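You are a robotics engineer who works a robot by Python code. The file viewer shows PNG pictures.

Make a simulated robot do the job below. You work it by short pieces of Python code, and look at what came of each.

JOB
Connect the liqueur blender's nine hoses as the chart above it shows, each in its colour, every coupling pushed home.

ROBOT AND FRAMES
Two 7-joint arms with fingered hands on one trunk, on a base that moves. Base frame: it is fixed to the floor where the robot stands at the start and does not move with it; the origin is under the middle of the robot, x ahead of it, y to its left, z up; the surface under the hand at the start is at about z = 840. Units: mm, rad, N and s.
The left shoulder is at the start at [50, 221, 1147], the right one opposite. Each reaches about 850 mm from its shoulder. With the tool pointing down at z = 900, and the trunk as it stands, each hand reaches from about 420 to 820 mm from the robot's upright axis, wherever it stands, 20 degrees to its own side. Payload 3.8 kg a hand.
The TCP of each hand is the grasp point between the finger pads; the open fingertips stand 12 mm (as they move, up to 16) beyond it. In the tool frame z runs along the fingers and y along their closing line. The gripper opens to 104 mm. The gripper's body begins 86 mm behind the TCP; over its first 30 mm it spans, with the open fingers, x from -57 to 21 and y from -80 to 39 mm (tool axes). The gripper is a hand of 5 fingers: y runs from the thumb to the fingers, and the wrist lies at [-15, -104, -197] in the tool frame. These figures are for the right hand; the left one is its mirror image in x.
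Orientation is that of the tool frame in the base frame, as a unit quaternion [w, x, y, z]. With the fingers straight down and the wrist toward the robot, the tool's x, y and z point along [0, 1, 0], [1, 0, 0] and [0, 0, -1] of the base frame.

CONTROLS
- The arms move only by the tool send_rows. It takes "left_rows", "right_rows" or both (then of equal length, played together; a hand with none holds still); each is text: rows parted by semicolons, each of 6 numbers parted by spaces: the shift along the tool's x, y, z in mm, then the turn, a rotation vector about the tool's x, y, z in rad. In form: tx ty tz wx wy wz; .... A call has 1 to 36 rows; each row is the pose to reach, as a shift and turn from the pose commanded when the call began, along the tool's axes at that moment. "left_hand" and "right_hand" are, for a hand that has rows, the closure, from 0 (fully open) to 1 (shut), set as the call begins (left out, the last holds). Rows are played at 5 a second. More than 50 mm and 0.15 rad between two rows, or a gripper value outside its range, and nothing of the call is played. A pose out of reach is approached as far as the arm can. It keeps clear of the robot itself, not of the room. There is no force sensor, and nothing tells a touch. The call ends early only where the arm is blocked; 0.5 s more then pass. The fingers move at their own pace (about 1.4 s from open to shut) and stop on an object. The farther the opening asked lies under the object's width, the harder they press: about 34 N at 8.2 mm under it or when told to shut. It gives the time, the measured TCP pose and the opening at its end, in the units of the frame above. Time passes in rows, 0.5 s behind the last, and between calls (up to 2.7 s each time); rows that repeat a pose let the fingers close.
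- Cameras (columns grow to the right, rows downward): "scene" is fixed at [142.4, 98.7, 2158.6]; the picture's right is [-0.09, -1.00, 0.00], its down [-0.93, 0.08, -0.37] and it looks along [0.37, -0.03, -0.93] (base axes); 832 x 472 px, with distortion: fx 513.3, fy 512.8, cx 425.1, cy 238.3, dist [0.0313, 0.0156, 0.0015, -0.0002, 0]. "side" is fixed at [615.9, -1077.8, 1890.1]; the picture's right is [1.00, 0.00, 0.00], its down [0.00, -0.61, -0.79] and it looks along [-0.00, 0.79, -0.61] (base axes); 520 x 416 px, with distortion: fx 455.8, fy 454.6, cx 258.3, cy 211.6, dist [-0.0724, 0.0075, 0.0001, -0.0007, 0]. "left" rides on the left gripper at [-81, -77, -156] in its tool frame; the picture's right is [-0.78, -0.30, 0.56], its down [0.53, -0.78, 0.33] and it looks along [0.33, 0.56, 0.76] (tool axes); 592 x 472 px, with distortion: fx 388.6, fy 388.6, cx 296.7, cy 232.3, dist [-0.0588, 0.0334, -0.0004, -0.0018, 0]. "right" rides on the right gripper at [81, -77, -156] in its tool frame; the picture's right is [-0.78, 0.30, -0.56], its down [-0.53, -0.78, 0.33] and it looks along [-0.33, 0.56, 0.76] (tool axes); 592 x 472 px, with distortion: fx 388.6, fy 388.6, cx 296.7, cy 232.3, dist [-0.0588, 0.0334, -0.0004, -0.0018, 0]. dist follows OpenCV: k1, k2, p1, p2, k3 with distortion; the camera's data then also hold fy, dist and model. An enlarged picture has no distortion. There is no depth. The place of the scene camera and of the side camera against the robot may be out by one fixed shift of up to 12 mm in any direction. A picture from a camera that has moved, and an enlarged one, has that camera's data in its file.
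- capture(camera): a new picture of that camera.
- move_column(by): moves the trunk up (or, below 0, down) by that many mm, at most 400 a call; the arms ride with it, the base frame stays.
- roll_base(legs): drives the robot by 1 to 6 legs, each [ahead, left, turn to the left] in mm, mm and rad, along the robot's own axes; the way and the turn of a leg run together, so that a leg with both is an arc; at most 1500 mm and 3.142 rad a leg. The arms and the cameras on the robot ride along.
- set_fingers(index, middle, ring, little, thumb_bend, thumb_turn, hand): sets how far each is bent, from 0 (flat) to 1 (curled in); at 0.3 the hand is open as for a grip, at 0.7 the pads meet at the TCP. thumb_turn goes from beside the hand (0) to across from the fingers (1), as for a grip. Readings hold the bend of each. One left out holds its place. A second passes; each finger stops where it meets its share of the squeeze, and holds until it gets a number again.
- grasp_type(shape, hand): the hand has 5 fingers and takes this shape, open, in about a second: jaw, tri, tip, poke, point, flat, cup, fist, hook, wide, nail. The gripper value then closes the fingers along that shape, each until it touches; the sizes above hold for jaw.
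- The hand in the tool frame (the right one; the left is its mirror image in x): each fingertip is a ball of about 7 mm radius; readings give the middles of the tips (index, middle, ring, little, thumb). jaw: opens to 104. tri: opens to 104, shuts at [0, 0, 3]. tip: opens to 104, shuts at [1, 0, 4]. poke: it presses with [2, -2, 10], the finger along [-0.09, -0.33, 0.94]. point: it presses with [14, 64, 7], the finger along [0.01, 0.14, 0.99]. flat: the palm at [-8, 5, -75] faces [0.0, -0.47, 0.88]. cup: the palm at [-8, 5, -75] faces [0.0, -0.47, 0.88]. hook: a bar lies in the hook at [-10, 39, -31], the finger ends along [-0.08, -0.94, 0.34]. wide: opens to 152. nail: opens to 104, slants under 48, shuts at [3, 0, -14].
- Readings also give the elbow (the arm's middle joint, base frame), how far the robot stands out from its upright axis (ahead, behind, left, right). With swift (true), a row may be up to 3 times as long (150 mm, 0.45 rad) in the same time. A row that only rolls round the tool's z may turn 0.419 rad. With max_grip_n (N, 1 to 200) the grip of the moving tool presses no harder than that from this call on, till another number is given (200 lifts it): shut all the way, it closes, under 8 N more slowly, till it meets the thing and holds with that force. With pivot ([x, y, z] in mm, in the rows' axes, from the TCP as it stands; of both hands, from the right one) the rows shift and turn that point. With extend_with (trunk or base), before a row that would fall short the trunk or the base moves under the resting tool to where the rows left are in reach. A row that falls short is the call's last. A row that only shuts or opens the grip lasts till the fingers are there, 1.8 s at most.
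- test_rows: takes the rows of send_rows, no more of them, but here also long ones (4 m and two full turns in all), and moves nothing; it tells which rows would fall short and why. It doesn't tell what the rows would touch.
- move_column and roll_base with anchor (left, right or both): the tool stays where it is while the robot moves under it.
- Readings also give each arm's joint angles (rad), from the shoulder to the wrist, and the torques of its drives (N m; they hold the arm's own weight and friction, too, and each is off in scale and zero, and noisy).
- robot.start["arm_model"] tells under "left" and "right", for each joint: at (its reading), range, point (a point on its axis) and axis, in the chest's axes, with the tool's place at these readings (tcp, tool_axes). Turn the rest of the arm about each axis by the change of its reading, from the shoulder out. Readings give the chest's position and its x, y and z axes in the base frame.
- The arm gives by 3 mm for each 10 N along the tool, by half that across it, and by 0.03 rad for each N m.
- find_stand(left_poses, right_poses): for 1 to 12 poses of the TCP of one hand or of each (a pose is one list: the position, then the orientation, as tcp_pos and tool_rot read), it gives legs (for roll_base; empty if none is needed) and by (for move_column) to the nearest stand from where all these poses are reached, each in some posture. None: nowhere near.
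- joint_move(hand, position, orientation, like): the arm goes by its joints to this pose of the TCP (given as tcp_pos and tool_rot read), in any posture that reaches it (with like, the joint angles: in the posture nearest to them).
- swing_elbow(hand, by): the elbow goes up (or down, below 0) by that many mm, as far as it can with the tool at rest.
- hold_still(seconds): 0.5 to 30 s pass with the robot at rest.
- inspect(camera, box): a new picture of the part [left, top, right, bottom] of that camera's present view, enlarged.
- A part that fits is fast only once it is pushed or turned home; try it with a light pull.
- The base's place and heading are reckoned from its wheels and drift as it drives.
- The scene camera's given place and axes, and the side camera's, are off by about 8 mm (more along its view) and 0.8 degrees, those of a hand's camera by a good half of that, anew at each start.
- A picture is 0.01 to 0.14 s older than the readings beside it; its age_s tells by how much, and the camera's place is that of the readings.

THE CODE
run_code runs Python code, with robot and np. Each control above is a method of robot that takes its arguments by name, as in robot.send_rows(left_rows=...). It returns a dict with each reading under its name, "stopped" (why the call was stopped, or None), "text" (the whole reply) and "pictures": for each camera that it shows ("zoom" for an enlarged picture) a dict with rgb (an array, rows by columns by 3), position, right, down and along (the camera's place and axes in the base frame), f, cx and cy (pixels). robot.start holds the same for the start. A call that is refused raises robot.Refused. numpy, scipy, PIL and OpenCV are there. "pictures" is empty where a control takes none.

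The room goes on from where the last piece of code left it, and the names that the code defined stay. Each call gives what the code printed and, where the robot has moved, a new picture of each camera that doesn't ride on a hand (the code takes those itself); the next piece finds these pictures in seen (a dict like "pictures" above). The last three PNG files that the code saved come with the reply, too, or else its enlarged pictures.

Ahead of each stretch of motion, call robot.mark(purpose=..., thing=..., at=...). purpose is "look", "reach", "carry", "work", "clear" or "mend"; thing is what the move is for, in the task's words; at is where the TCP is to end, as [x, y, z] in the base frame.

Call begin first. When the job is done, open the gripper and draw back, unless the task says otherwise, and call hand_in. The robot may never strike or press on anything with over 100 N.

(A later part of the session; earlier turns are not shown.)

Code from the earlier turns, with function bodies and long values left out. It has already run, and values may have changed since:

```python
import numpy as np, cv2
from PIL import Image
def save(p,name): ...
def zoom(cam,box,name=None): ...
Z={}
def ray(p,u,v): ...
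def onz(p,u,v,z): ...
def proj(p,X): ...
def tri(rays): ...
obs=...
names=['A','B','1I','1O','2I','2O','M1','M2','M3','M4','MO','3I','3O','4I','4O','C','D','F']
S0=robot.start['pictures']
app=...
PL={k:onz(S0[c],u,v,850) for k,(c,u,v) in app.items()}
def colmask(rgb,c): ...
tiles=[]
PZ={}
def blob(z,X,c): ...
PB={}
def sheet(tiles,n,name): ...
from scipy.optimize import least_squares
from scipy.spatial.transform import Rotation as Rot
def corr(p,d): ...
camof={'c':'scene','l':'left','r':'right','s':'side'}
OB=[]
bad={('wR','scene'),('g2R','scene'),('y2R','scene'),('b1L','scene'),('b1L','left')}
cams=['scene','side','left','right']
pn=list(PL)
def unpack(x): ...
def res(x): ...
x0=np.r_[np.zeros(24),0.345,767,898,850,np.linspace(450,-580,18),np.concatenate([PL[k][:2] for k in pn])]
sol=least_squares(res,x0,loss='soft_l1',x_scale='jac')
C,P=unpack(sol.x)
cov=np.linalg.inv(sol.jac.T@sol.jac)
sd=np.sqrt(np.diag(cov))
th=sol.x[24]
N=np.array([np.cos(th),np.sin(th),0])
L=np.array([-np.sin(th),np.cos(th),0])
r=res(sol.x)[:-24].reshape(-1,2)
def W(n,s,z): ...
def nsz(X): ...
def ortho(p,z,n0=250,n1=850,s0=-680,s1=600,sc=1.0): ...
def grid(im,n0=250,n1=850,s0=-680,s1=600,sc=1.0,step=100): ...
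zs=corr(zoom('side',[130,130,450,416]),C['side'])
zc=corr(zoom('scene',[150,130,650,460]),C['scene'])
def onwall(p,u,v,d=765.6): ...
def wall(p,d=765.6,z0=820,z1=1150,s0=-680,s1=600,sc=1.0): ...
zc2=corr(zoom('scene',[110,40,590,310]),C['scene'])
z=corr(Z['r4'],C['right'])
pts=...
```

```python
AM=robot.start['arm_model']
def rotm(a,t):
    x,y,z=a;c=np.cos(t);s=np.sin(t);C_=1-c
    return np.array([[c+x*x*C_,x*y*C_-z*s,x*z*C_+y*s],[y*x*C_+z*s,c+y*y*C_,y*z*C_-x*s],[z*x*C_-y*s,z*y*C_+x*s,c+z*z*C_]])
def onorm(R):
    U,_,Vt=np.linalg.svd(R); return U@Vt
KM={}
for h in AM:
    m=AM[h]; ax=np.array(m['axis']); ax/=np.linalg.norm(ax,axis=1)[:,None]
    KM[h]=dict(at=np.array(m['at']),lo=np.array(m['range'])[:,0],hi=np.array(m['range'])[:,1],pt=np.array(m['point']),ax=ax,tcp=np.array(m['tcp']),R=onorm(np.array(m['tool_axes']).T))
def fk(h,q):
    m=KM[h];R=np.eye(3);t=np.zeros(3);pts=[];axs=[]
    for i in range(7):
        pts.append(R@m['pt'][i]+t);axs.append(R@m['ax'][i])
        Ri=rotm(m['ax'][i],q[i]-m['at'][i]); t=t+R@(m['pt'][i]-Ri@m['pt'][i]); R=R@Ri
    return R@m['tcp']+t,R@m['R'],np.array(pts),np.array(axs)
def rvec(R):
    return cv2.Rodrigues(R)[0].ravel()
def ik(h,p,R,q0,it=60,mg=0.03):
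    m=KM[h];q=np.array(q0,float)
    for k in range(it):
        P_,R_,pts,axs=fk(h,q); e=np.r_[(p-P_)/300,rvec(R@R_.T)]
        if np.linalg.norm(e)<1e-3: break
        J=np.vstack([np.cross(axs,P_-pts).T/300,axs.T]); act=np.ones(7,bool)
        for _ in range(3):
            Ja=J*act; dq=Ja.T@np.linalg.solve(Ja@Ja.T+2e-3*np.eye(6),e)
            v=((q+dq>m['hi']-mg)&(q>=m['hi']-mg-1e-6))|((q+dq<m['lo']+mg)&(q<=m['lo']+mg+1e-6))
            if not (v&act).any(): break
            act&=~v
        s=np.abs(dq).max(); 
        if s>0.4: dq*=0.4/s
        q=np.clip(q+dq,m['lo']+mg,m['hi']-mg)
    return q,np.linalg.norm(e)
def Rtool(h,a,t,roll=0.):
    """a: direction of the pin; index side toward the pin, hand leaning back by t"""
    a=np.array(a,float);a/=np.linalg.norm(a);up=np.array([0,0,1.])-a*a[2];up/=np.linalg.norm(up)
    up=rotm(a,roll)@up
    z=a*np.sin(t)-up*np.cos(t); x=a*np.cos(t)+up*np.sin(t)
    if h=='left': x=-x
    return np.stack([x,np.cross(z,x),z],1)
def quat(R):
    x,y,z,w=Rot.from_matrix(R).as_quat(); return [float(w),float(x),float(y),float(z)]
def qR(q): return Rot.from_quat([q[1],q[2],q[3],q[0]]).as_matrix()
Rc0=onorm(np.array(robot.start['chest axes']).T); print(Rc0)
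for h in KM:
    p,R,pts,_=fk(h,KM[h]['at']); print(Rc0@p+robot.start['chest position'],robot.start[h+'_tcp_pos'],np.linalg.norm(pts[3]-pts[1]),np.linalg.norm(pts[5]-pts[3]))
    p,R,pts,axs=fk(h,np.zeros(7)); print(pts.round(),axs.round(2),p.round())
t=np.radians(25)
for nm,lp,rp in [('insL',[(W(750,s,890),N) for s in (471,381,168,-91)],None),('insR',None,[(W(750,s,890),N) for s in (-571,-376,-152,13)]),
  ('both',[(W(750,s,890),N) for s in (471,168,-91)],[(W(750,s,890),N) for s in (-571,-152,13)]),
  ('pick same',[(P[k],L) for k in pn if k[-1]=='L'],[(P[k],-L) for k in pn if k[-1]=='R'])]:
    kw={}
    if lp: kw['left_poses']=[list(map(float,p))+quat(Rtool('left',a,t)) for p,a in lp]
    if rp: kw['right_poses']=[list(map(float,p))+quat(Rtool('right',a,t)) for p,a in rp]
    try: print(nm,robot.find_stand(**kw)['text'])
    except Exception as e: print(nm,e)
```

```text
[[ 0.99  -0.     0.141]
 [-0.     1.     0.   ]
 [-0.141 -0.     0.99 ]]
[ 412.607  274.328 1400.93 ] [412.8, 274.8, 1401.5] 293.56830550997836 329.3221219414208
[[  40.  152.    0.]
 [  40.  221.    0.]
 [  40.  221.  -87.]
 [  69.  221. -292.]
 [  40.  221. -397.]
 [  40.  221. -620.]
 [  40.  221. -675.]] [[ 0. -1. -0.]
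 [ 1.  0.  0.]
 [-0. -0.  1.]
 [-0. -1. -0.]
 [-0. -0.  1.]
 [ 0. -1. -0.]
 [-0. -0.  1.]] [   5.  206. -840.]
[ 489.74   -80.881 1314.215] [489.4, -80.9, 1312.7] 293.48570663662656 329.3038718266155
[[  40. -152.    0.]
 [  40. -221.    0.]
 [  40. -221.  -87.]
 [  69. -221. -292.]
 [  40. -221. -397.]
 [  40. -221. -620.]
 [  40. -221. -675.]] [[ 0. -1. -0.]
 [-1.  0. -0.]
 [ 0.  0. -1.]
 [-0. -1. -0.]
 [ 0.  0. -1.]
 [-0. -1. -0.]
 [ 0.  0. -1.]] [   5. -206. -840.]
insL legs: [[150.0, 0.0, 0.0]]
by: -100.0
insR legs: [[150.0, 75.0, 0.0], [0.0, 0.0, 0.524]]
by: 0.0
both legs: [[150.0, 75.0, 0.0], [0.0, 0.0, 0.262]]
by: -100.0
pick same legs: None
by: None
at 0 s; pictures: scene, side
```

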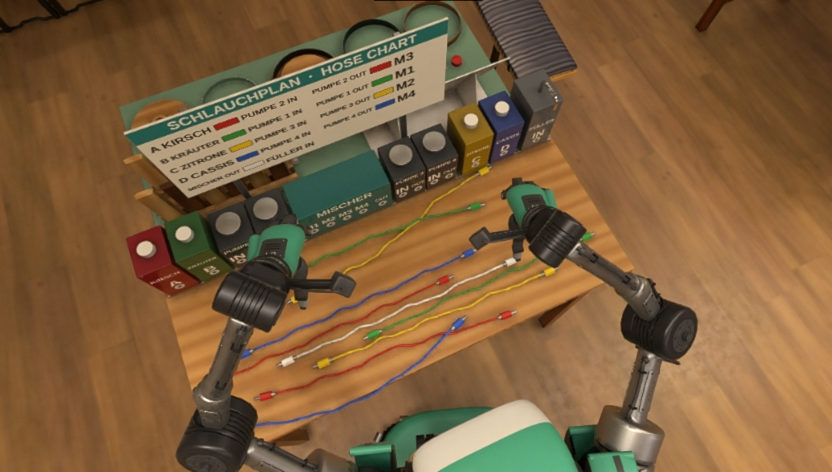

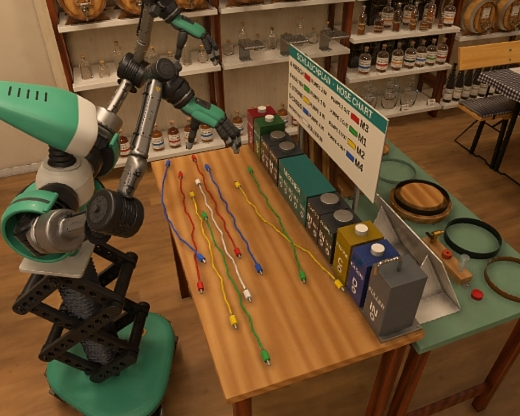

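```python
rng=np.random.default_rng(0)
def allik(h,p,R,n=25):
    m=KM[h];out=[]
    if np.linalg.norm(p+R@np.array([-15 if h=='right' else 15,-104,-197])-m['pt'][1])>622: return out
    for i in range(n):
        q,e=ik(h,p,R,rng.uniform(m['lo'],m['hi']),40)
        if e<2e-3: out.append(q)
    return out
def segd(a,b):  # clearance of a link to the trunk (chest frame)
    ts=np.linspace(0,1,8)[:,None];X=a+(b-a)*ts
    return np.min(np.hypot((X[:,0]-10)/1.0,X[:,1]/1.15))
def score(h,q):
    m=KM[h];p,R,pts,_=fk(h,q)
    mg=np.min(np.minimum(q-m['lo'],m['hi']-q))
    c=min(segd(pts[3],pts[5]),segd(pts[5],p))
    return min(mg,(c-180)/200)
def reach(h,pn_,a,t,st,roll=0):
    # table frame: x=n,y=s
    n0,s0,zc,hd=st; Rb=rotm([0,0,1],hd); Rc=Rb@Rc0; pc=np.array([n0,s0,zc])+Rb@[7,0,0]
    R=Rc.T@Rtool(h,a,t,roll); p=Rc.T@(np.array(pn_)-pc)
    s=[(score(h,q),q) for q in allik(h,p,R) if (Rc@fk(h,q)[2][3]+pc)[2]>930]
    return max(s,key=lambda x:x[0]) if s else (-9,None)
SS=dict(zip(names,sol.x[28:46]))
import time;t0=time.time()
for st in [(130,-40,1153,0),(130,-40,1280,0)]:
    print(st)
    for k in pn:
        a=[0,1,0] if k[-1]=='L' else [0,-1,0]
        print(k,nsz(P[k]).round(),[round(reach(h,nsz(P[k]),a,np.radians(25),st)[0],2) for h in('left','right')])
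    print([(k,[round(reach(h,[750,SS[k],890],[1,0,0],np.radians(25),st)[0],2) for h in('left','right')]) for k in names])
print(time.time()-t0)
```

```text
(130, -40, 1153, 0)
g1R [ 663. -329.  853.] [np.float64(0.12), np.float64(0.06)]
y1R [ 754. -401.  853.] [-9, -9]
b1R [ 546. -250.  853.] [np.float64(0.41), np.float64(0.2)]
r1R [ 506. -155.  853.] [np.float64(0.37), np.float64(0.22)]
wR [ 478. -344.  853.] [np.float64(0.14), np.float64(0.21)]
g2R [ 455. -564.  853.] [-9, np.float64(0.3)]
y2R [ 412. -423.  853.] [-9, np.float64(0.36)]
r2R [ 355. -263.  853.] [np.float64(-0.09), np.float64(0.13)]
b2R [ 386. -139.  853.] [np.float64(-0.14), np.float64(0.37)]
g1L [704. 302. 853.] [-9, -9]
y1L [624. 216. 853.] [np.float64(0.07), np.float64(0.3)]
b1L [542. 385. 853.] [np.float64(0.15), -9]
r1L [506. 479. 853.] [np.float64(0.27), -9]
wL [479. 291. 853.] [np.float64(0.25), np.float64(0.05)]
g2L [452.  70. 853.] [np.float64(0.39), np.float64(0.18)]
y2L [438. 211. 853.] [np.float64(0.15), np.float64(0.28)]
r2L [423. 366. 853.] [np.float64(0.16), -9]
b2L [394. 476. 853.] [np.float64(0.15), -9]
[('A', [np.float64(0.74), -9]), ('B', [np.float64(0.38), -9]), ('1I', [np.float64(0.19), -9]), ('1O', [np.float64(0.41), -9]), ('2I', [np.float64(0.31), -9]), ('2O', [np.float64(0.27), -9]), ('M1', [np.float64(0.2), -9]), ('M2', [np.float64(0.21), -9]), ('M3', [np.float64(0.13), -9]), ('M4', [np.float64(0.28), np.float64(0.25)]), ('MO', [np.float64(0.03), np.float64(0.38)]), ('3I', [-9, np.float64(0.08)]), ('3O', [-9, np.float64(0.45)]), ('4I', [-9, np.float64(0.46)]), ('4O', [-9, np.float64(0.49)]), ('C', [-9, np.float64(0.36)]), ('D', [-9, np.float64(0.45)]), ('F', [-9, np.float64(0.78)])]
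(130, -40, 1280, 0)
g1R [ 663. -329.  853.] [-9, -9]
y1R [ 754. -401.  853.] [-9, -9]
b1R [ 546. -250.  853.] [np.float64(0.24), np.float64(0.35)]
r1R [ 506. -155.  853.] [np.float64(0.54), np.float64(0.18)]
wR [ 478. -344.  853.] [np.float64(0.11), np.float64(0.16)]
g2R [ 455. -564.  853.] [-9, np.float64(0.29)]
y2R [ 412. -423.  853.] [-9, np.float64(0.23)]
r2R [ 355. -263.  853.] [np.float64(-0.02), np.float64(0.43)]
b2R [ 386. -139.  853.] [np.float64(-0.05), np.float64(0.41)]
g1L [704. 302. 853.] [-9, -9]
y1L [624. 216. 853.] [np.float64(0.24), np.float64(0.21)]
b1L [542. 385. 853.] [np.float64(0.29), -9]
r1L [506. 479. 853.] [np.float64(0.39), -9]
wL [479. 291. 853.] [np.float64(0.31), np.float64(0.04)]
g2L [452.  70. 853.] [np.float64(0.37), np.float64(0.27)]
y2L [438. 211. 853.] [np.float64(0.38), np.float64(0.15)]
r2L [423. 366. 853.] [np.float64(0.05), -9]
b2L [394. 476. 853.] [np.float64(0.35), -9]
[('A', [np.float64(0.79), -9]), ('B', [np.float64(0.53), -9]), ('1I', [np.float64(0.51), -9]), ('1O', [np.float64(0.45), -9]), ('2I', [np.float64(0.42), -9]), ('2O', [np.float64(0.43), -9]), ('M1', [np.float64(0.44), -9]), ('M2', [np.float64(0.47), -9]), ('M3', [np.float64(0.27), -9]), ('M4', [np.float64(0.15), np.float64(0.06)]), ('MO', [-9, np.float64(0.34)]), ('3I', [-9, np.float64(0.31)]), ('3O', [-9, np.float64(0.45)]), ('4I', [-9, np.float64(0.33)]), ('4O', [-9, np.float64(0.46)]), ('C', [-9, np.float64(0.5)]), ('D', [-9, np.float64(0.65)]), ('F', [-9, np.float64(0.65)])]
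38.13858675956726
at 0 s; pictures: none, as the robot has not moved
```

```python
z=corr(zoom('side',[0,60,300,416]),C['side'])
im=z['rgb'].copy(); im=cv2.resize(im,None,fx=2,fy=2,interpolation=cv2.INTER_CUBIC)
for y,col in[(0,(255,255,0)),(-150,(0,255,255))]:
    for x in (0,100,200,300):
        uv=proj(z,[[x,y,zz] for zz in range(0,1500,100)])*2
        for (u,v),zz in zip(uv,range(0,1500,100)):
            cv2.circle(im,(int(u),int(v)),2,col,-1)
            if x==300 and y==0: cv2.putText(im,str(zz),(int(u)+4,int(v)),0,.4,col,1)
Image.fromarray(im).save('a.png')
zoom('scene',[300,340,620,472],'b.png')
```

```text
at 0 s; pictures: a.png, b.png
```

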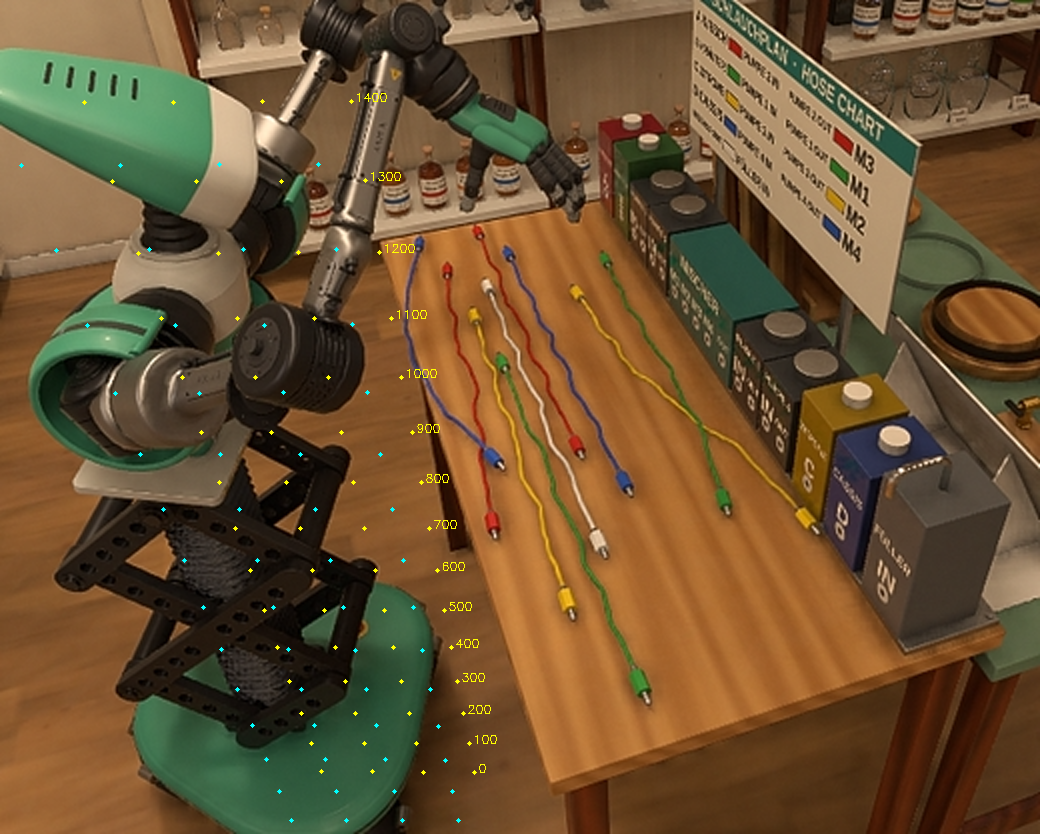

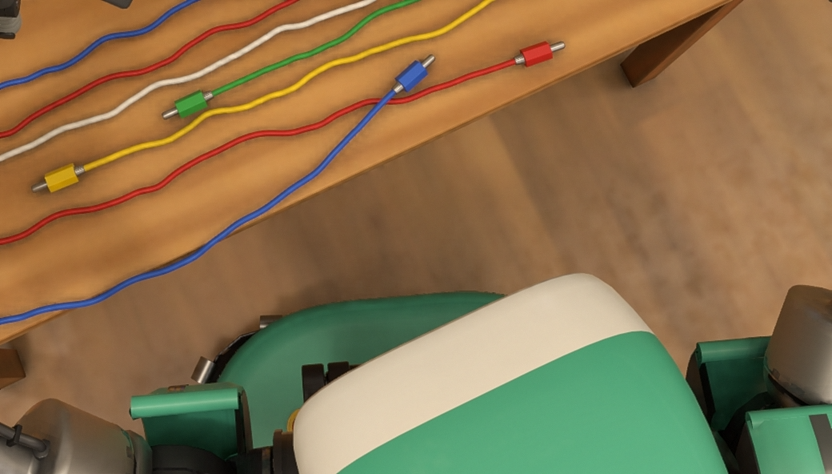

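```python
robot.mark(purpose='reach',thing='hose coupling',at=[489,-81,1313])
r=robot.grasp_type(shape='tip',hand='right'); print(r['text'])
zoom('side',[170,80,270,170],'a.png')
save(robot.capture(camera='right')['pictures']['right'],'b.png')
```

```text
clock: 0.9
left_tcp_pos: [412.7, 274.8, 1401.6]
left_tool_rot: [0.001, 0.708, 0.707, -0.001]
left_width: 103.9
left_shape: jaw
left_bend: [0.3, 0.3, 0.3, 0.3, 0.3, 0.97]
left_fingertips: [[-5.3, 58.3, 2.7], [10.9, 58.9, 4.0], [28.5, 59.1, 1.1], [44.1, 56.7, -19.2], [0.2, -59.1, 1.9]]
left_joint angles: [2.62, 0.831, -1.353, 1.337, 1.658, -2.011, 0.546]
left_joint torques: [8.0, -4.5, 4.25, 0.16, -0.36, 0.69, 0.27]
left_elbow: [179.7, 419.0, 1322.3]
right_tcp_pos: [489.3, -81.0, 1312.8]
right_tool_rot: [0.0, 0.708, 0.706, -0.001]
right_width: 102.9
right_shape: tip
right_bend: [0.31, 0.9, 0.92, 0.92, 0.3, 0.97]
right_fingertips: [[0.7, 58.5, 2.6], [-8.7, -4.2, -42.6], [-25.3, -7.8, -50.2], [-36.6, -8.9, -55.1], [0.2, -58.7, 1.7]]
right_joint angles: [2.147, 0.4, -0.998, 1.414, 1.276, -2.011, 0.892]
right_joint torques: [12.27, -0.26, 5.47, -0.87, -0.44, 0.47, 0.03]
right_elbow: [296.7, -314.0, 1281.3]
trunk travel left (down, up): [-225.0, 231.0]
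robot x, y, heading: [3.5, -2.9, 0.004]
stands out: [558.0, 316.0, 487.0, 391.0]
chest position: [10.6, 0.4, 1153.0]
chest axes: [[0.99, 0.0, -0.141], [0.0, 1.0, -0.0001], [0.141, 0.0001, 0.99]]
at 1 s; pictures: scene, side, a.png, b.png
```

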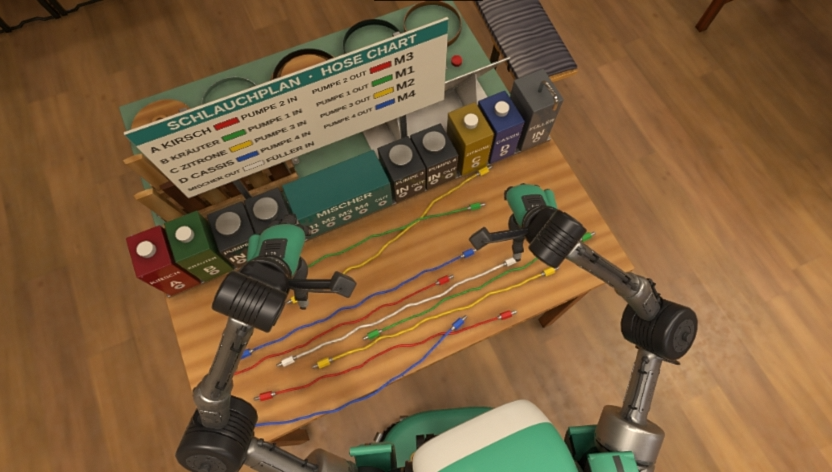

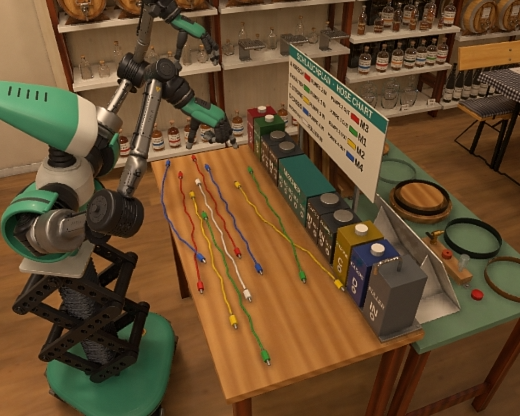

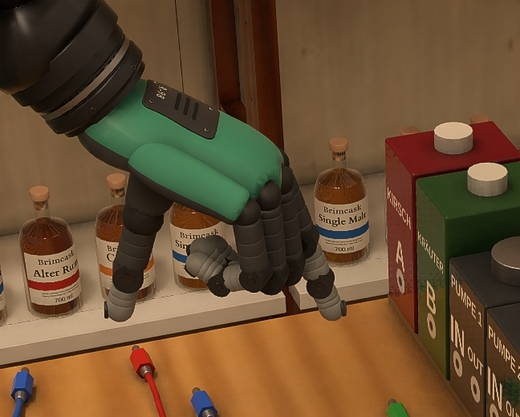

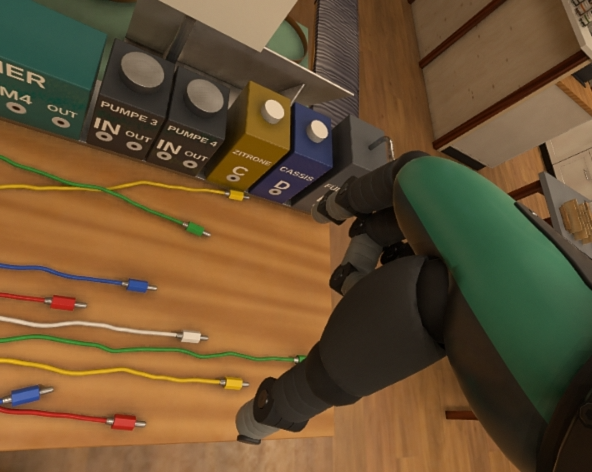

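```python
sc=corr(S0['scene'],C['scene']); sd_=corr(S0['side'],C['side'])
zb=corr(zoom('scene',[300,340,620,472]),C['scene'])
print('right leg foot',[nsz(onz(zb,*uv,0)).round() for uv in[(621,62),(637,87),(655,77)]])
zl=corr(zoom('scene',[230,400,370,472],'a.png'),C['scene'])
print('left leg foot',[nsz(onz(zb,*uv,0)).round() for uv in[(15,350),(25,378)]],[nsz(onz(z,u/2,v/2,0)).round() for u,v in[(450,549),(468,549)]])
for zz in (150,200,250):
    print('base front',zz,[onz(zb,*uv,zz).round()[:2] for uv in[(490,293),(400,293),(320,305),(262,330),(222,380),(200,360)]])
    print('   side',[onz(z,u/2,v/2,zz).round()[:2] for u,v in[(400,585),(430,610),(440,650),(420,750),(390,820),(135,740),(180,800)]])
print('chart',[nsz(tri([ray(sc,*a),ray(sd_,*b)])[0]).round() for a,b in[((125,132),(289,43)),((447,18),(384,131)),((444,101),(374,203))]])
print('spout',[nsz(tri([ray(corr(Z['s2'],C['side']),*a),ray(sc,*b)])[0]).round() for a,b in[((373,243),(551,110)),((465,230),(536,90)),((385,205),(553,101))]])
```

```text
right leg foot [array([ 401., -581.,    0.]), array([ 354., -584.,    0.]), array([ 356., -619.,    0.])]
left leg foot [array([398., 470.,   0.]), array([354., 470.,   0.])] [array([355., 478.,   0.]), array([396., 463.,   0.])]
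base front 150 [array([ 230., -133.]), array([241.,  -5.]), array([234., 111.]), array([207., 195.]), array([146., 256.]), array([175., 285.])]
   side [array([114., 339.]), array([189., 274.]), array([224., 175.]), array([220., -43.]), array([ 189., -175.]), array([-314.,  -24.]), array([-189., -140.])]
base front 200 [array([ 228., -127.]), array([238.,  -2.]), array([232., 110.]), array([206., 193.]), array([146., 252.]), array([174., 280.])]
   side [array([129., 298.]), array([201., 235.]), array([235., 139.]), array([231., -72.]), array([ 202., -201.]), array([-287.,  -54.]), array([-166., -167.])]
base front 250 [array([ 226., -121.]), array([236.,   1.]), array([230., 110.]), array([204., 191.]), array([146., 248.]), array([173., 276.])]
   side [array([143., 257.]), array([213., 196.]), array([247., 103.]), array([ 243., -102.]), array([ 214., -227.]), array([-260.,  -85.]), array([-143., -194.])]
chart [array([ 878.,  331., 1351.]), array([ 884., -328., 1325.]), array([ 882., -326., 1074.])]
spout [array([ 749., -567., 1057.]), array([ 824., -568., 1045.]), array([ 753., -566., 1090.])]
at 1 s; pictures: a.png
```

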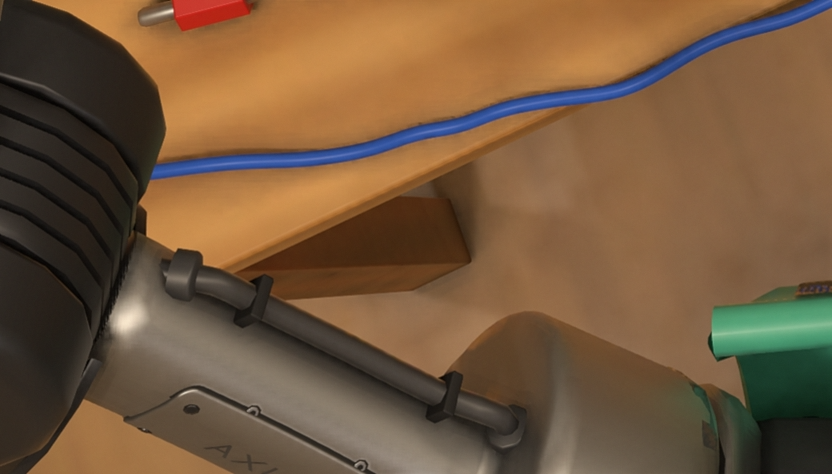

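```python
ST={'r':r}
def upd(r):
    ST['r']=r
    if r.get('stopped'): print('STOPPED',r['stopped'])
    return r
def leg_to(n,s,hd=0.):
    x,y,h=ST['r']['robot x, y, heading']; tgt=W(n,s,0)[:2]; dth=th+hd-h
    d=rotm([0,0,1],-(h+dth/2))[:2,:2]@(tgt-[x,y])
    if abs(dth)>1e-3: d*=(dth/2)/np.sin(dth/2)
    return [float(d[0]),float(d[1]),float(dth)]
lg=leg_to(128,180); print(lg)
robot.mark(purpose='reach',thing='green hose coupling',at=[float(v) for v in P['g1L']])
r=upd(robot.roll_base(legs=[lg])); print(r['text'])
```

```text
[92.85121087850744, 203.70609856143508, 0.34370056399271176]
clock: 3.2
left_tcp_pos: [353.2, 613.2, 1400.2]
left_tool_rot: [0.0, 0.577, 0.817, 0.0]
left_width: 103.9
left_shape: jaw
left_bend: [0.3, 0.3, 0.3, 0.3, 0.3, 0.97]
left_fingertips: [[-5.3, 58.3, 2.7], [10.9, 58.9, 4.0], [28.5, 59.1, 1.1], [44.1, 56.7, -19.2], [0.2, -59.1, 1.9]]
left_joint angles: [2.618, 0.831, -1.353, 1.337, 1.658, -2.011, 0.546]
left_joint torques: [7.98, -4.8, 3.79, 0.26, -0.37, 0.76, 0.26]
left_elbow: [84.2, 671.2, 1322.7]
right_tcp_pos: [545.6, 303.6, 1313.1]
right_tool_rot: [-0.001, 0.577, 0.817, 0.0]
right_width: 103.6
right_shape: tip
right_bend: [0.3, 0.93, 0.95, 0.96, 0.3, 0.97]
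right_fingertips: [[0.3, 58.2, 1.5], [-8.7, -3.5, -46.7], [-24.5, -6.9, -55.4], [-35.9, -8.3, -62.2], [-0.3, -60.3, 1.9]]
right_joint angles: [2.147, 0.4, -0.998, 1.414, 1.276, -2.011, 0.892]
right_joint torques: [11.88, 0.33, 5.79, -0.91, -0.47, 0.43, 0.11]
right_elbow: [439.7, 21.4, 1277.4]
trunk travel left (down, up): [-225.0, 231.0]
robot x, y, heading: [54.7, 221.1, 0.346]
stands out: [558.0, 378.0, 486.0, 392.0]
chest position: [66.8, 219.9, 1153.1]
chest axes: [[0.9326, 0.3323, -0.1408], [-0.3355, 0.942, 0.0008], [0.1329, 0.0465, 0.99]]
at 3 s; pictures: scene, side
```

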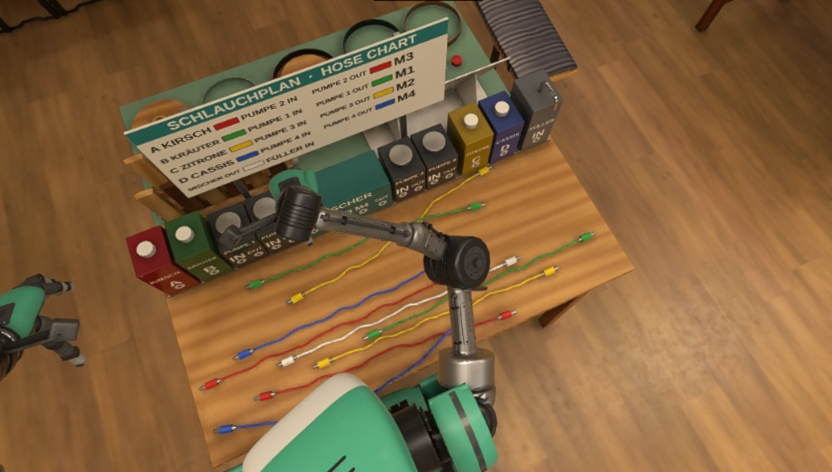

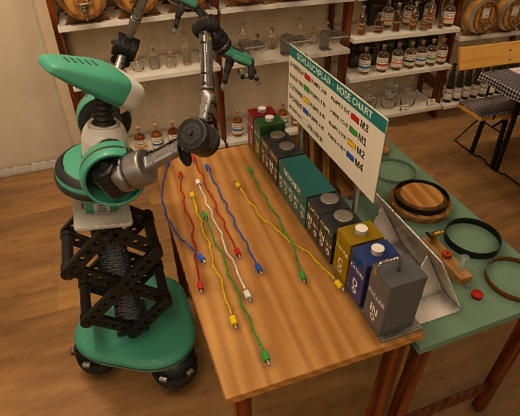

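```python
SOCK={k:P[k].copy() for k in names}
def zoomat(cam,X,cp,fac=6.):
    u,v=proj(cp,X)[0];Hh,W_=cp['rgb'].shape[:2]
    if not(3<u<W_-3 and 3<v<Hh-3) or (X-cp['position'])@cp['along']<0: return None
    w,h=W_/fac,Hh/fac
    l=min(max(u-w/2,0),W_-w);t=min(max(v-h/2,0),Hh-h)
    return zoom(cam,[l,t,l+w,t+h])
def patch(p,X,e1,e2,half=24,sc=4):
    g=(np.arange(2*half*sc)+.5)/sc-half; a,b=np.meshgrid(g,g)
    Y=X+a[...,None]*e1+b[...,None]*e2
    uv=proj(p,Y.reshape(-1,3)).reshape(*a.shape,2).astype(np.float32)
    return cv2.remap(p['rgb'],uv[...,0],uv[...,1],cv2.INTER_LINEAR)
UP=np.array([0,0,1.])
H1={c:robot.capture(camera=c)['pictures'][c] for c in('left','right')}
Image.fromarray(np.hstack([H1['left']['rgb'],H1['right']['rgb']])).save('a.png')
tiles=[]
for c in('right',):
    cp=corr(H1[c],C[c])
    for k in names:
        z=zoomat(c,SOCK[k],cp)
        if z is not None:
            t=patch(corr(z,C[c]),SOCK[k],-L,-UP); cv2.putText(t,k,(2,12),0,.45,(0,255,0),1); tiles.append(t)
sheet(tiles,6,'b.png')
```

```text
at 3 s; pictures: a.png, b.png
```

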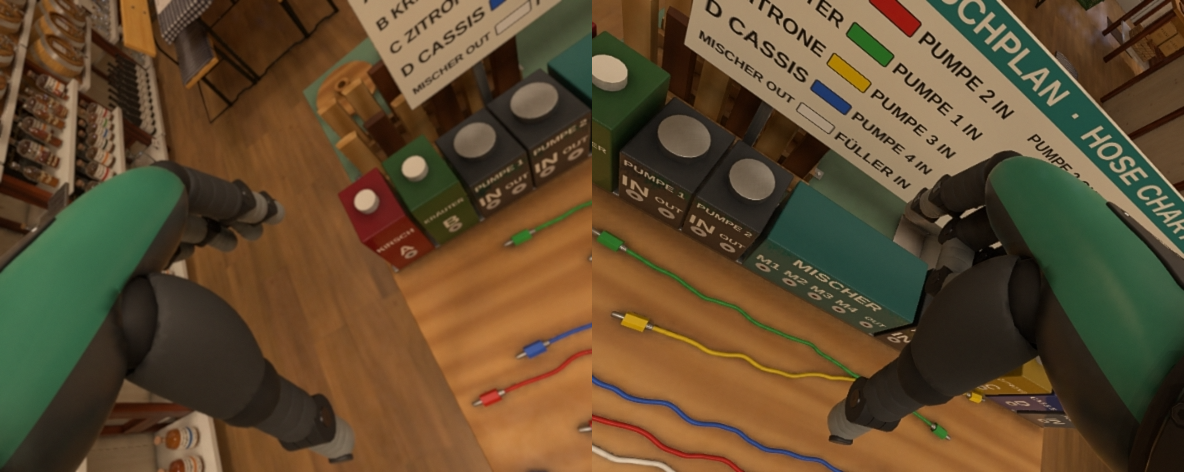

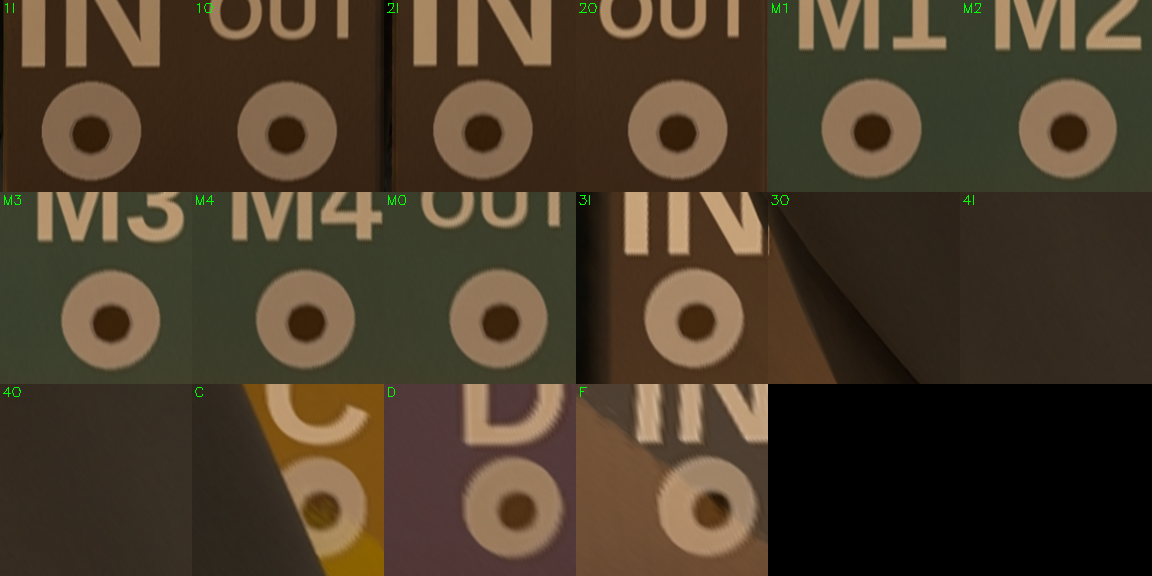

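```python
from scipy.ndimage import map_coordinates, gaussian_filter
def findring(p,X,srch=14,half=30,sc=4):
    t=patch(p,X,-L,-UP,half,sc); g=gaussian_filter(np.log(t.astype(float).mean(2)+12),1.2)
    an=np.linspace(0,2*np.pi,48,endpoint=False); cs,sn=np.cos(an),np.sin(an); c0=half*sc-.5
    def edge(cx,cy,r,w=1.0):
        return map_coordinates(g,[cy[...,None]+sn*(r-w)*sc,cx[...,None]+cs*(r-w)*sc],order=1)-map_coordinates(g,[cy[...,None]+sn*(r+w)*sc,cx[...,None]+cs*(r+w)*sc],order=1)
    gx,gy=np.meshgrid(np.arange(-srch,srch+.1,.5)*sc+c0,np.arange(-srch,srch+.1,.5)*sc+c0)
    s=np.clip(edge(gx,gy,12.4),-.1,.15).mean(-1); i=np.unravel_index(np.argmax(s),s.shape); cx,cy=gx[i],gy[i]
    rr=np.arange(10,15,.1)
    prof=map_coordinates(g,[cy+sn[:,None]*rr*sc,cx+cs[:,None]*rr*sc],order=1); d=-np.gradient(prof,axis=1); d=gaussian_filter(d,(0,1.5))
    j=d.argmax(1); ok=(d.max(1)>0.008)&(j>2)&(j<len(rr)-3)
    if ok.sum()<18: return None
    pts=np.stack([cx/sc+cs*rr[j],cy/sc+sn*rr[j]],1)[ok]
    f=least_squares(lambda x:np.r_[np.linalg.norm(pts-x[:2],axis=1)-x[2],(x[2]-12.4)*2],[cx/sc,cy/sc,12.4],loss='cauchy',f_scale=.2)
    inl=int((np.abs(f.fun[:-1])<.45).sum()); a,b=f.x[:2]-c0/sc
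    Y=X-a*L-b*UP
    cv2.circle(t,(int(f.x[0]*sc*8),int(f.x[1]*sc*8)),int(f.x[2]*sc*8),(0,255,0),1,cv2.LINE_AA,3)
    return dict(X=Y,uv=proj(p,Y)[0],inl=inl,r=f.x[2],tile=t,off=(-a,-b))
def slim(p): return {k:v for k,v in p.items() if k!='rgb'}
# calibration state: world = frame of the current stand; fixed cameras and earlier stands get a shift
OBS=[]   # cam, view id, stand, slim picture, name, uv, sigma
VIEW=[0]
def addrings(cam,stand,pic=None,cfun=None,keys=None,fac=6.,minin=34,show=None,srch=14):
    pic=pic or robot.capture(camera=cam)['pictures'][cam]; VIEW[0]+=1; out={};tiles=[]
    for k in keys or names:
        z=zoomat(cam,SOCK[k],cfun(pic),fac)
        if z is None: continue
        f=findring(cfun(z),SOCK[k],srch)
        if f is None or f['inl']<minin: continue
        OBS.append((cam,VIEW[0],stand,slim(z),k,f['uv'],0.6 if f['inl']>40 else 1.2)); out[k]=f
        cv2.putText(f['tile'],f"{k} {f['inl']} {f['r']:.1f}",(2,12),0,.45,(0,255,0),1); tiles.append(f['tile'][::2,::2])
    if show and tiles: sheet(tiles,9,show)
    return out
for c in ('scene','side'):
    o=addrings(c,-1,cfun=lambda p:corr(p,C[c]),show=c+'.png',minin=30); print(c,{k:(np.round(f['off'],1),f['inl']) for k,f in o.items()})
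for c in ('left','right'):
    o=addrings(c,1,pic=H1[c],cfun=lambda p:corr(p,C[c])); print(c,{k:(np.round(f['off'],1),f['inl'],round(f['r'],2)) for k,f in o.items()})
# start pictures of the hand cameras
for c,ks in(('left',['l1','l2','l3']),('right',['r1','r3'])):
    VIEW[0]+=1
    for zk in ks:
        for k in obs[zk]:
            f=findring(corr(Z[zk],C[c]),SOCK[k],4)
            if f and f['inl']>34: OBS.append((c,VIEW[0],0,slim(Z[zk]),k,f['uv'],.8))
    for (k,cc),uv in PB.items():
        if cc==c and (k,cc) not in bad: OBS.append((c,VIEW[0],0,slim(PZ[k,c]),k,uv,2.))
for (k,cc),uv in PB.items():
    if cc in('scene','side') and (k,cc) not in bad: OBS.append((cc,0,-1,slim(PZ[k,cc]),k,uv,1.2))
print(len(OBS))
```

```text
scene {'A': (array([-0.1,  0.3]), 48), 'B': (array([-0.3,  0.3]), 48), '1I': (array([-0.3,  0.6]), 48), '1O': (array([-0.3,  0.4]), 48), '2I': (array([-0.5,  0.4]), 48), 'M4': (array([-0.3,  0.1]), 48), 'MO': (array([0.1, 0.3]), 48), '3I': (array([-0.2,  0.2]), 48), '3O': (array([0.1, 0.3]), 48), '4I': (array([-0. ,  0.1]), 48), '4O': (array([0.2, 0.2]), 48), 'C': (array([-0.1,  0.2]), 48), 'D': (array([-0. ,  0.1]), 48), 'F': (array([-0.2, -0.1]), 48)}
side {'A': (array([0.4, 0.4]), 30), 'B': (array([-0.3,  0.3]), 35), '1I': (array([ 0.6, -0.3]), 35), '1O': (array([0.2, 0.2]), 35), '2I': (array([ 0.2, -0.1]), 41), '2O': (array([ 0.3, -0.1]), 37), 'M1': (array([ 0.5, -0. ]), 38), 'M2': (array([ 0.4, -0. ]), 36), 'M3': (array([ 0.1, -0.1]), 45), 'M4': (array([ 0.1, -0.2]), 45), 'MO': (array([ 0.2, -0. ]), 39), '3I': (array([ 0.4, -0.5]), 45), '3O': (array([ 0.6, -0.2]), 40), '4I': (array([ 0.4, -0.1]), 46), '4O': (array([ 0.5, -0.2]), 48), 'C': (array([ 0.4, -0.5]), 48), 'D': (array([ 0.3, -0.3]), 47), 'F': (array([ 0.2, -0.4]), 48)}
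left {'A': (array([ 1.2, -5.7]), 48, np.float64(12.61)), 'B': (array([ 0.1, -6. ]), 48, np.float64(12.6)), '1I': (array([-0.5, -6.2]), 48, np.float64(12.49)), '1O': (array([-1.1, -6.3]), 48, np.float64(12.49)), '2I': (array([-1.7, -6.4]), 48, np.float64(12.49)), '2O': (array([-2. , -6.5]), 48, np.float64(12.49))}
right {'1I': (array([ 1.2, -8.8]), 48, np.float64(12.42)), '1O': (array([ 0.2, -8.8]), 48, np.float64(12.43)), '2I': (array([-0.7, -8.4]), 48, np.float64(12.42)), '2O': (array([-1.5, -8.4]), 48, np.float64(12.43)), 'M1': (array([-1.9, -8.1]), 48, np.float64(12.44)), 'M2': (array([-3. , -8.2]), 48, np.float64(12.31)), 'M3': (array([-3.7, -8. ]), 48, np.float64(12.36)), 'M4': (array([-4.4, -7.8]), 48, np.float64(12.37)), 'MO': (array([-4.7, -7.7]), 48, np.float64(12.3)), '3I': (array([-5.5, -7.5]), 48, np.float64(12.41)), 'D': (array([-8.1, -6.8]), 48, np.float64(12.51)), 'F': (array([-8.8, -6.6]), 47, np.float64(12.39))}
119
at 3 s; pictures: scene.png, side.png
```

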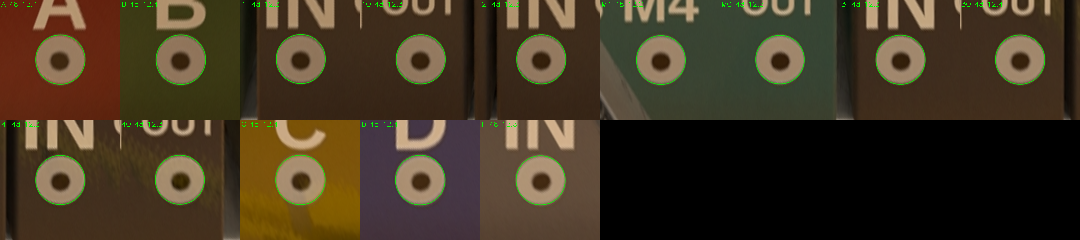

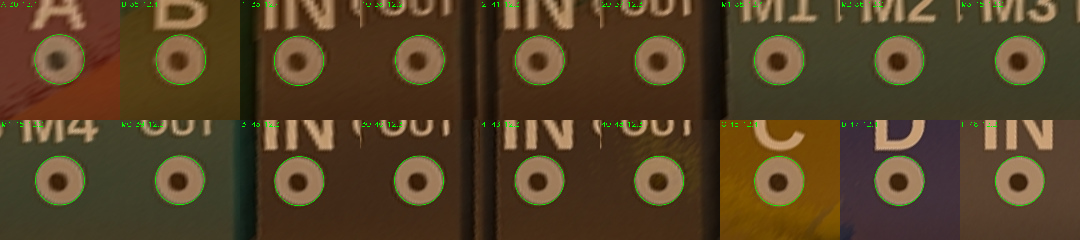

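```python
CAL=dict(stand=1,C={c:C[c].copy() for c in cams},T={0:np.zeros(3)},V={},wall=sol.x[24:28].copy(),s=sol.x[28:46].copy(),pl={k:P[k][:2].copy() for k in pn})
def calib(verbose=True):
    global N,L,th,SOCK,SS,ZP,DW,ZS
    vk=sorted({(o[0],o[1]) for o in OBS if o[0] in('left','right')}); stands=sorted({o[2] for o in OBS if o[2]>=0}-{CAL['stand']})
    pk=sorted({o[4] for o in OBS}-set(names))
    ci=np.array([cams.index(o[0]) for o in OBS]); vi=np.array([vk.index((o[0],o[1]))+1 if o[0] in('left','right') else 0 for o in OBS])
    si=np.array([stands.index(o[2])+1 if o[2] in stands else 0 for o in OBS]); pi=np.array([(names+pk).index(o[4]) for o in OBS])
    R0=np.array([onorm(np.stack([o[3]['right'],o[3]['down'],o[3]['along']],1)) for o in OBS]); p0=np.array([o[3]['position'] for o in OBS])
    xy=np.array([[(o[5][0]-o[3]['cx'])/o[3]['f'],(o[5][1]-o[3]['cy'])/o[3]['f']] for o in OBS]); w=np.array([o[3]['f']/o[6] for o in OBS])
    x0=np.concatenate([CAL['C'][c] for c in cams]+[CAL['wall'],CAL['s']]+[CAL['pl'][k] for k in pk]+[CAL['T'].get(s,np.zeros(3)) for s in stands]+[CAL['V'].get(v,np.zeros(6)) for v in vk])
    i1=46+2*len(pk); i2=i1+3*len(stands)
    sg=np.array([[14,14,14,.012,.012,.012]]*2+[[3,3,4,.005,.005,.005]]*2).ravel()
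    def f(x):
        Cc=x[:24].reshape(4,6); t,d,zs,zp=x[24:28]; n=np.array([np.cos(t),np.sin(t),0]); l=np.array([-np.sin(t),np.cos(t),0])
        X=np.vstack([n*d+x[28:46,None]*l+[0,0,zs],np.c_[x[46:i1].reshape(-1,2),np.full(len(pk),zp)]])[pi]
        T=np.vstack([np.zeros(3),x[i1:i2].reshape(-1,3)])[si]; c,s=np.cos(T[:,2]),np.sin(T[:,2])
        X=np.stack([c*X[:,0]-s*X[:,1]+T[:,0],s*X[:,0]+c*X[:,1]+T[:,1],X[:,2]],1)
        V=np.vstack([np.zeros(6),x[i2:].reshape(-1,6)]); D=Cc[ci]+V[vi]
        Y=np.einsum('nji,nj->ni',R0,X-p0)-D[:,:3]; Y=Rot.from_rotvec(-D[:,3:]).apply(Y)
        r=(Y[:,:2]/Y[:,2:]-xy)*w[:,None]; r=np.sign(r)*np.sqrt(2*(np.sqrt(1+r*r)-1))
        return np.r_[r.ravel(),x[:24]/sg,(x[i1:i2].reshape(-1,3)/[8,8,.015]).ravel(),(V[1:]/[.6,.6,.6,.0015,.0015,.0015]).ravel()]
    so=least_squares(f,x0,x_scale='jac',max_nfev=30); x=so.x
    for i,c in enumerate(cams): CAL['C'][c]=x[6*i:6*i+6]
    CAL['wall']=x[24:28];CAL['s']=x[28:46]
    for i,k in enumerate(pk): CAL['pl'][k]=x[46+2*i:48+2*i]
    for i,s in enumerate(stands): CAL['T'][s]=x[i1+3*i:i1+3*i+3]
    for i,v in enumerate(vk): CAL['V'][v]=x[i2+6*i:i2+6*i+6]
    th,DW,ZS,ZP=x[24:28]; N=np.array([np.cos(th),np.sin(th),0]); L=np.array([-np.sin(th),np.cos(th),0])
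    SS=dict(zip(names,x[28:46])); SOCK={k:W(DW,SS[k],ZS) for k in names}
    if verbose:
        sd=np.sqrt(np.diag(np.linalg.inv(so.jac.T@so.jac)))
        print('rms',np.sqrt(np.mean(so.fun[:2*len(OBS)]**2)).round(2),'wall',x[24:28],'sd',sd[24:28],'s',x[36].round(1),sd[36].round(1))
        for c in cams: print(c,CAL['C'][c][:3].round(1),(CAL['C'][c][3:]*1e3).round(1))
        print(CAL['T'],'last views',[np.r_[CAL['V'][v][:3],CAL['V'][v][3:]*1e3].round(1) for v in sorted(vk,key=lambda v:v[1])[-3:]])
def cc(cam): return lambda p:corr(p,CAL['C'][cam])
calib()
print({k:round(v,1) for k,v in SS.items()})
# ---- motion
CMD={}
def meas(h,r=None):
    r=r or ST['r']; return np.array(r[h+'_tcp_pos'],float),qR(r[h+'_tool_rot'])
def resync(hs=('left','right')):
    for h in hs: CMD[h]=meas(h)
resync()
def slerp(Ra,Rb,u): return Rot.from_rotvec(rvec(Rb@Ra.T)*u).as_matrix()@Ra
def dense(p0,R0,wps,blend=40,n=60):
    """way through poses wps=[(p,R),..] with rounded corners, densely sampled"""
    ps=[p0]+[np.array(w[0],float) for w in wps]; Rs=[R0]+[w[1] for w in wps]
    d=np.array([max(np.linalg.norm(ps[i+1]-ps[i]),np.linalg.norm(rvec(Rs[i+1]@Rs[i].T))*300,1e-3) for i in range(len(wps))]); cum=np.r_[0,np.cumsum(d)]
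    def at(s):
        i=min(np.searchsorted(cum,s,'right')-1,len(d)-1); u=(s-cum[i])/d[i]
        return ps[i]+(ps[i+1]-ps[i])*u,slerp(Rs[i],Rs[i+1],u)
    out=[]
    for s in np.linspace(0,cum[-1],n*len(wps)):
        o=at(s)
        for j in range(1,len(wps)):
            b=min(blend,d[j-1]/2,d[j]/2)
            if abs(s-cum[j])<b:
                u=(s-cum[j]+b)/(2*b); (pa,Ra),(pb,Rb)=at(cum[j]-b),at(cum[j]+b)
                o=((1-u)**2*pa+2*u*(1-u)*ps[j]+u*u*pb,slerp(slerp(Ra,Rs[j],u),slerp(Rs[j],Rb,u),u))
        out.append(o)
    return out
def sample(D,step=40,n=None,ease=True):
    c=np.r_[0,np.cumsum([max(np.linalg.norm(b[0]-a[0]),np.linalg.norm(rvec(b[1]@a[1].T))*330) for a,b in zip(D,D[1:])])]
    def prof(n):
        v=np.minimum(1,np.minimum((np.arange(n)+1)/2.,(n-np.arange(n))/2.5)) if ease else np.ones(n); return v
    if n is None:
        n=1
        while c[-1]*prof(n).max()/prof(n).sum()>step: n+=1
    v=prof(n); out=[]
    for s in np.cumsum(v)/v.sum()*c[-1]:
        i=int(np.clip(np.searchsorted(c,s)-1,0,len(D)-2)); u=min(1,(s-c[i])/max(c[i+1]-c[i],1e-9))
        out.append((D[i][0]+(D[i+1][0]-D[i][0])*u,slerp(D[i][1],D[i+1][1],u)))
    out[-1]=D[-1]
    return out
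def rowtxt(h,poses):
    p0,R0=CMD[h]
    return '; '.join(' '.join(f'{v:.2f}' for v in R0.T@(p-p0))+' '+' '.join(f'{v:.4f}' for v in rvec(R0.T@R)) for p,R in poses)
def plan(ways,step=40,blend=40,ease=True):
    D={h:dense(*CMD[h],w,blend) for h,w in ways.items()}
    n=max(len(sample(d,step,None,ease)) for d in D.values())
    return {h:sample(d,step,n,ease) for h,d in D.items()}
def test(pl):
    r=robot.test_rows(**{h+'_rows':rowtxt(h,p) for h,p in pl.items()}); return r['text']
def send(pl,grip={},**kw):
    r=upd(robot.send_rows(**{h+'_rows':rowtxt(h,p) for h,p in pl.items()},**{h+'_hand':float(g) for h,g in grip.items()},**kw))
    for h,p in pl.items():
        CMD[h]=p[-1]; m=meas(h); e=nsz(m[0]-p[-1][0]); er=nsz(rvec(m[1]@p[-1][1].T))
        print(h,len(p),'rows at',nsz(m[0]).round(1),'err',e.round(1),(er*1e3).round(0),'w',r[h+'_width'],'q',np.round(r[h+'_joint angles'],2))
        if r.get('stopped'): CMD[h]=m
    if r.get('stopped'): print(r['text'])
    return r
def mark(pu,thing,p): robot.mark(purpose=pu,thing=thing,at=[float(round(v,1)) for v in p])
print({h:nsz(CMD[h][0]).round() for h in CMD}, {k:nsz(np.r_[CAL['pl'][k],ZP]).round() for k in('g1L','g1R','y1L')})
```

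```text
rms 0.33 wall [  0.349 763.714 889.349 852.625] sd [0.003 3.718 5.603 5.854] s 10.3 3.2
scene [ -5.2 -10.4  -9. ] [-13.3  -3.2  -5.3]
side [2.6 3.8 1. ] [ -4.4 -10.6   3.7]
left [ 0.8 -1.7  2.5] [-2.8 -3.2 -0.7]
right [-1.1  1.1 -3.5] [-5.6 -2.4  3.1]
{0: array([ 2.015,  2.05 , -0.   ])} last views [array([-0.2, -0. ,  0.1, -0.4,  0.2,  0.3]), array([-0.1, -0. ,  0.1, -0.2, -0.9,  0.4]), array([ 0.1,  0.1, -0.2, -0.1, -0.4, -0. ])]
{'A': np.float64(468.7), 'B': np.float64(378.6), '1I': np.float64(306.5), '1O': np.float64(260.2), '2I': np.float64(211.2), '2O': np.float64(164.9), 'M1': np.float64(104.8), 'M2': np.float64(57.6), 'M3': np.float64(10.3), 'M4': np.float64(-36.9), 'MO': np.float64(-93.9), '3I': np.float64(-155.0), '3O': np.float64(-201.3), '4I': np.float64(-250.5), '4O': np.float64(-296.4), 'C': np.float64(-378.8), 'D': np.float64(-469.0), 'F': np.float64(-574.4)}
{'left': array([ 542.,  455., 1400.]), 'right': array([ 617.,   99., 1313.])} {'g1L': array([702., 300., 853.]), 'g1R': array([ 661., -332.,  853.]), 'y1L': array([621., 214., 853.])}
at 3 s; pictures: none, as the robot has not moved
```

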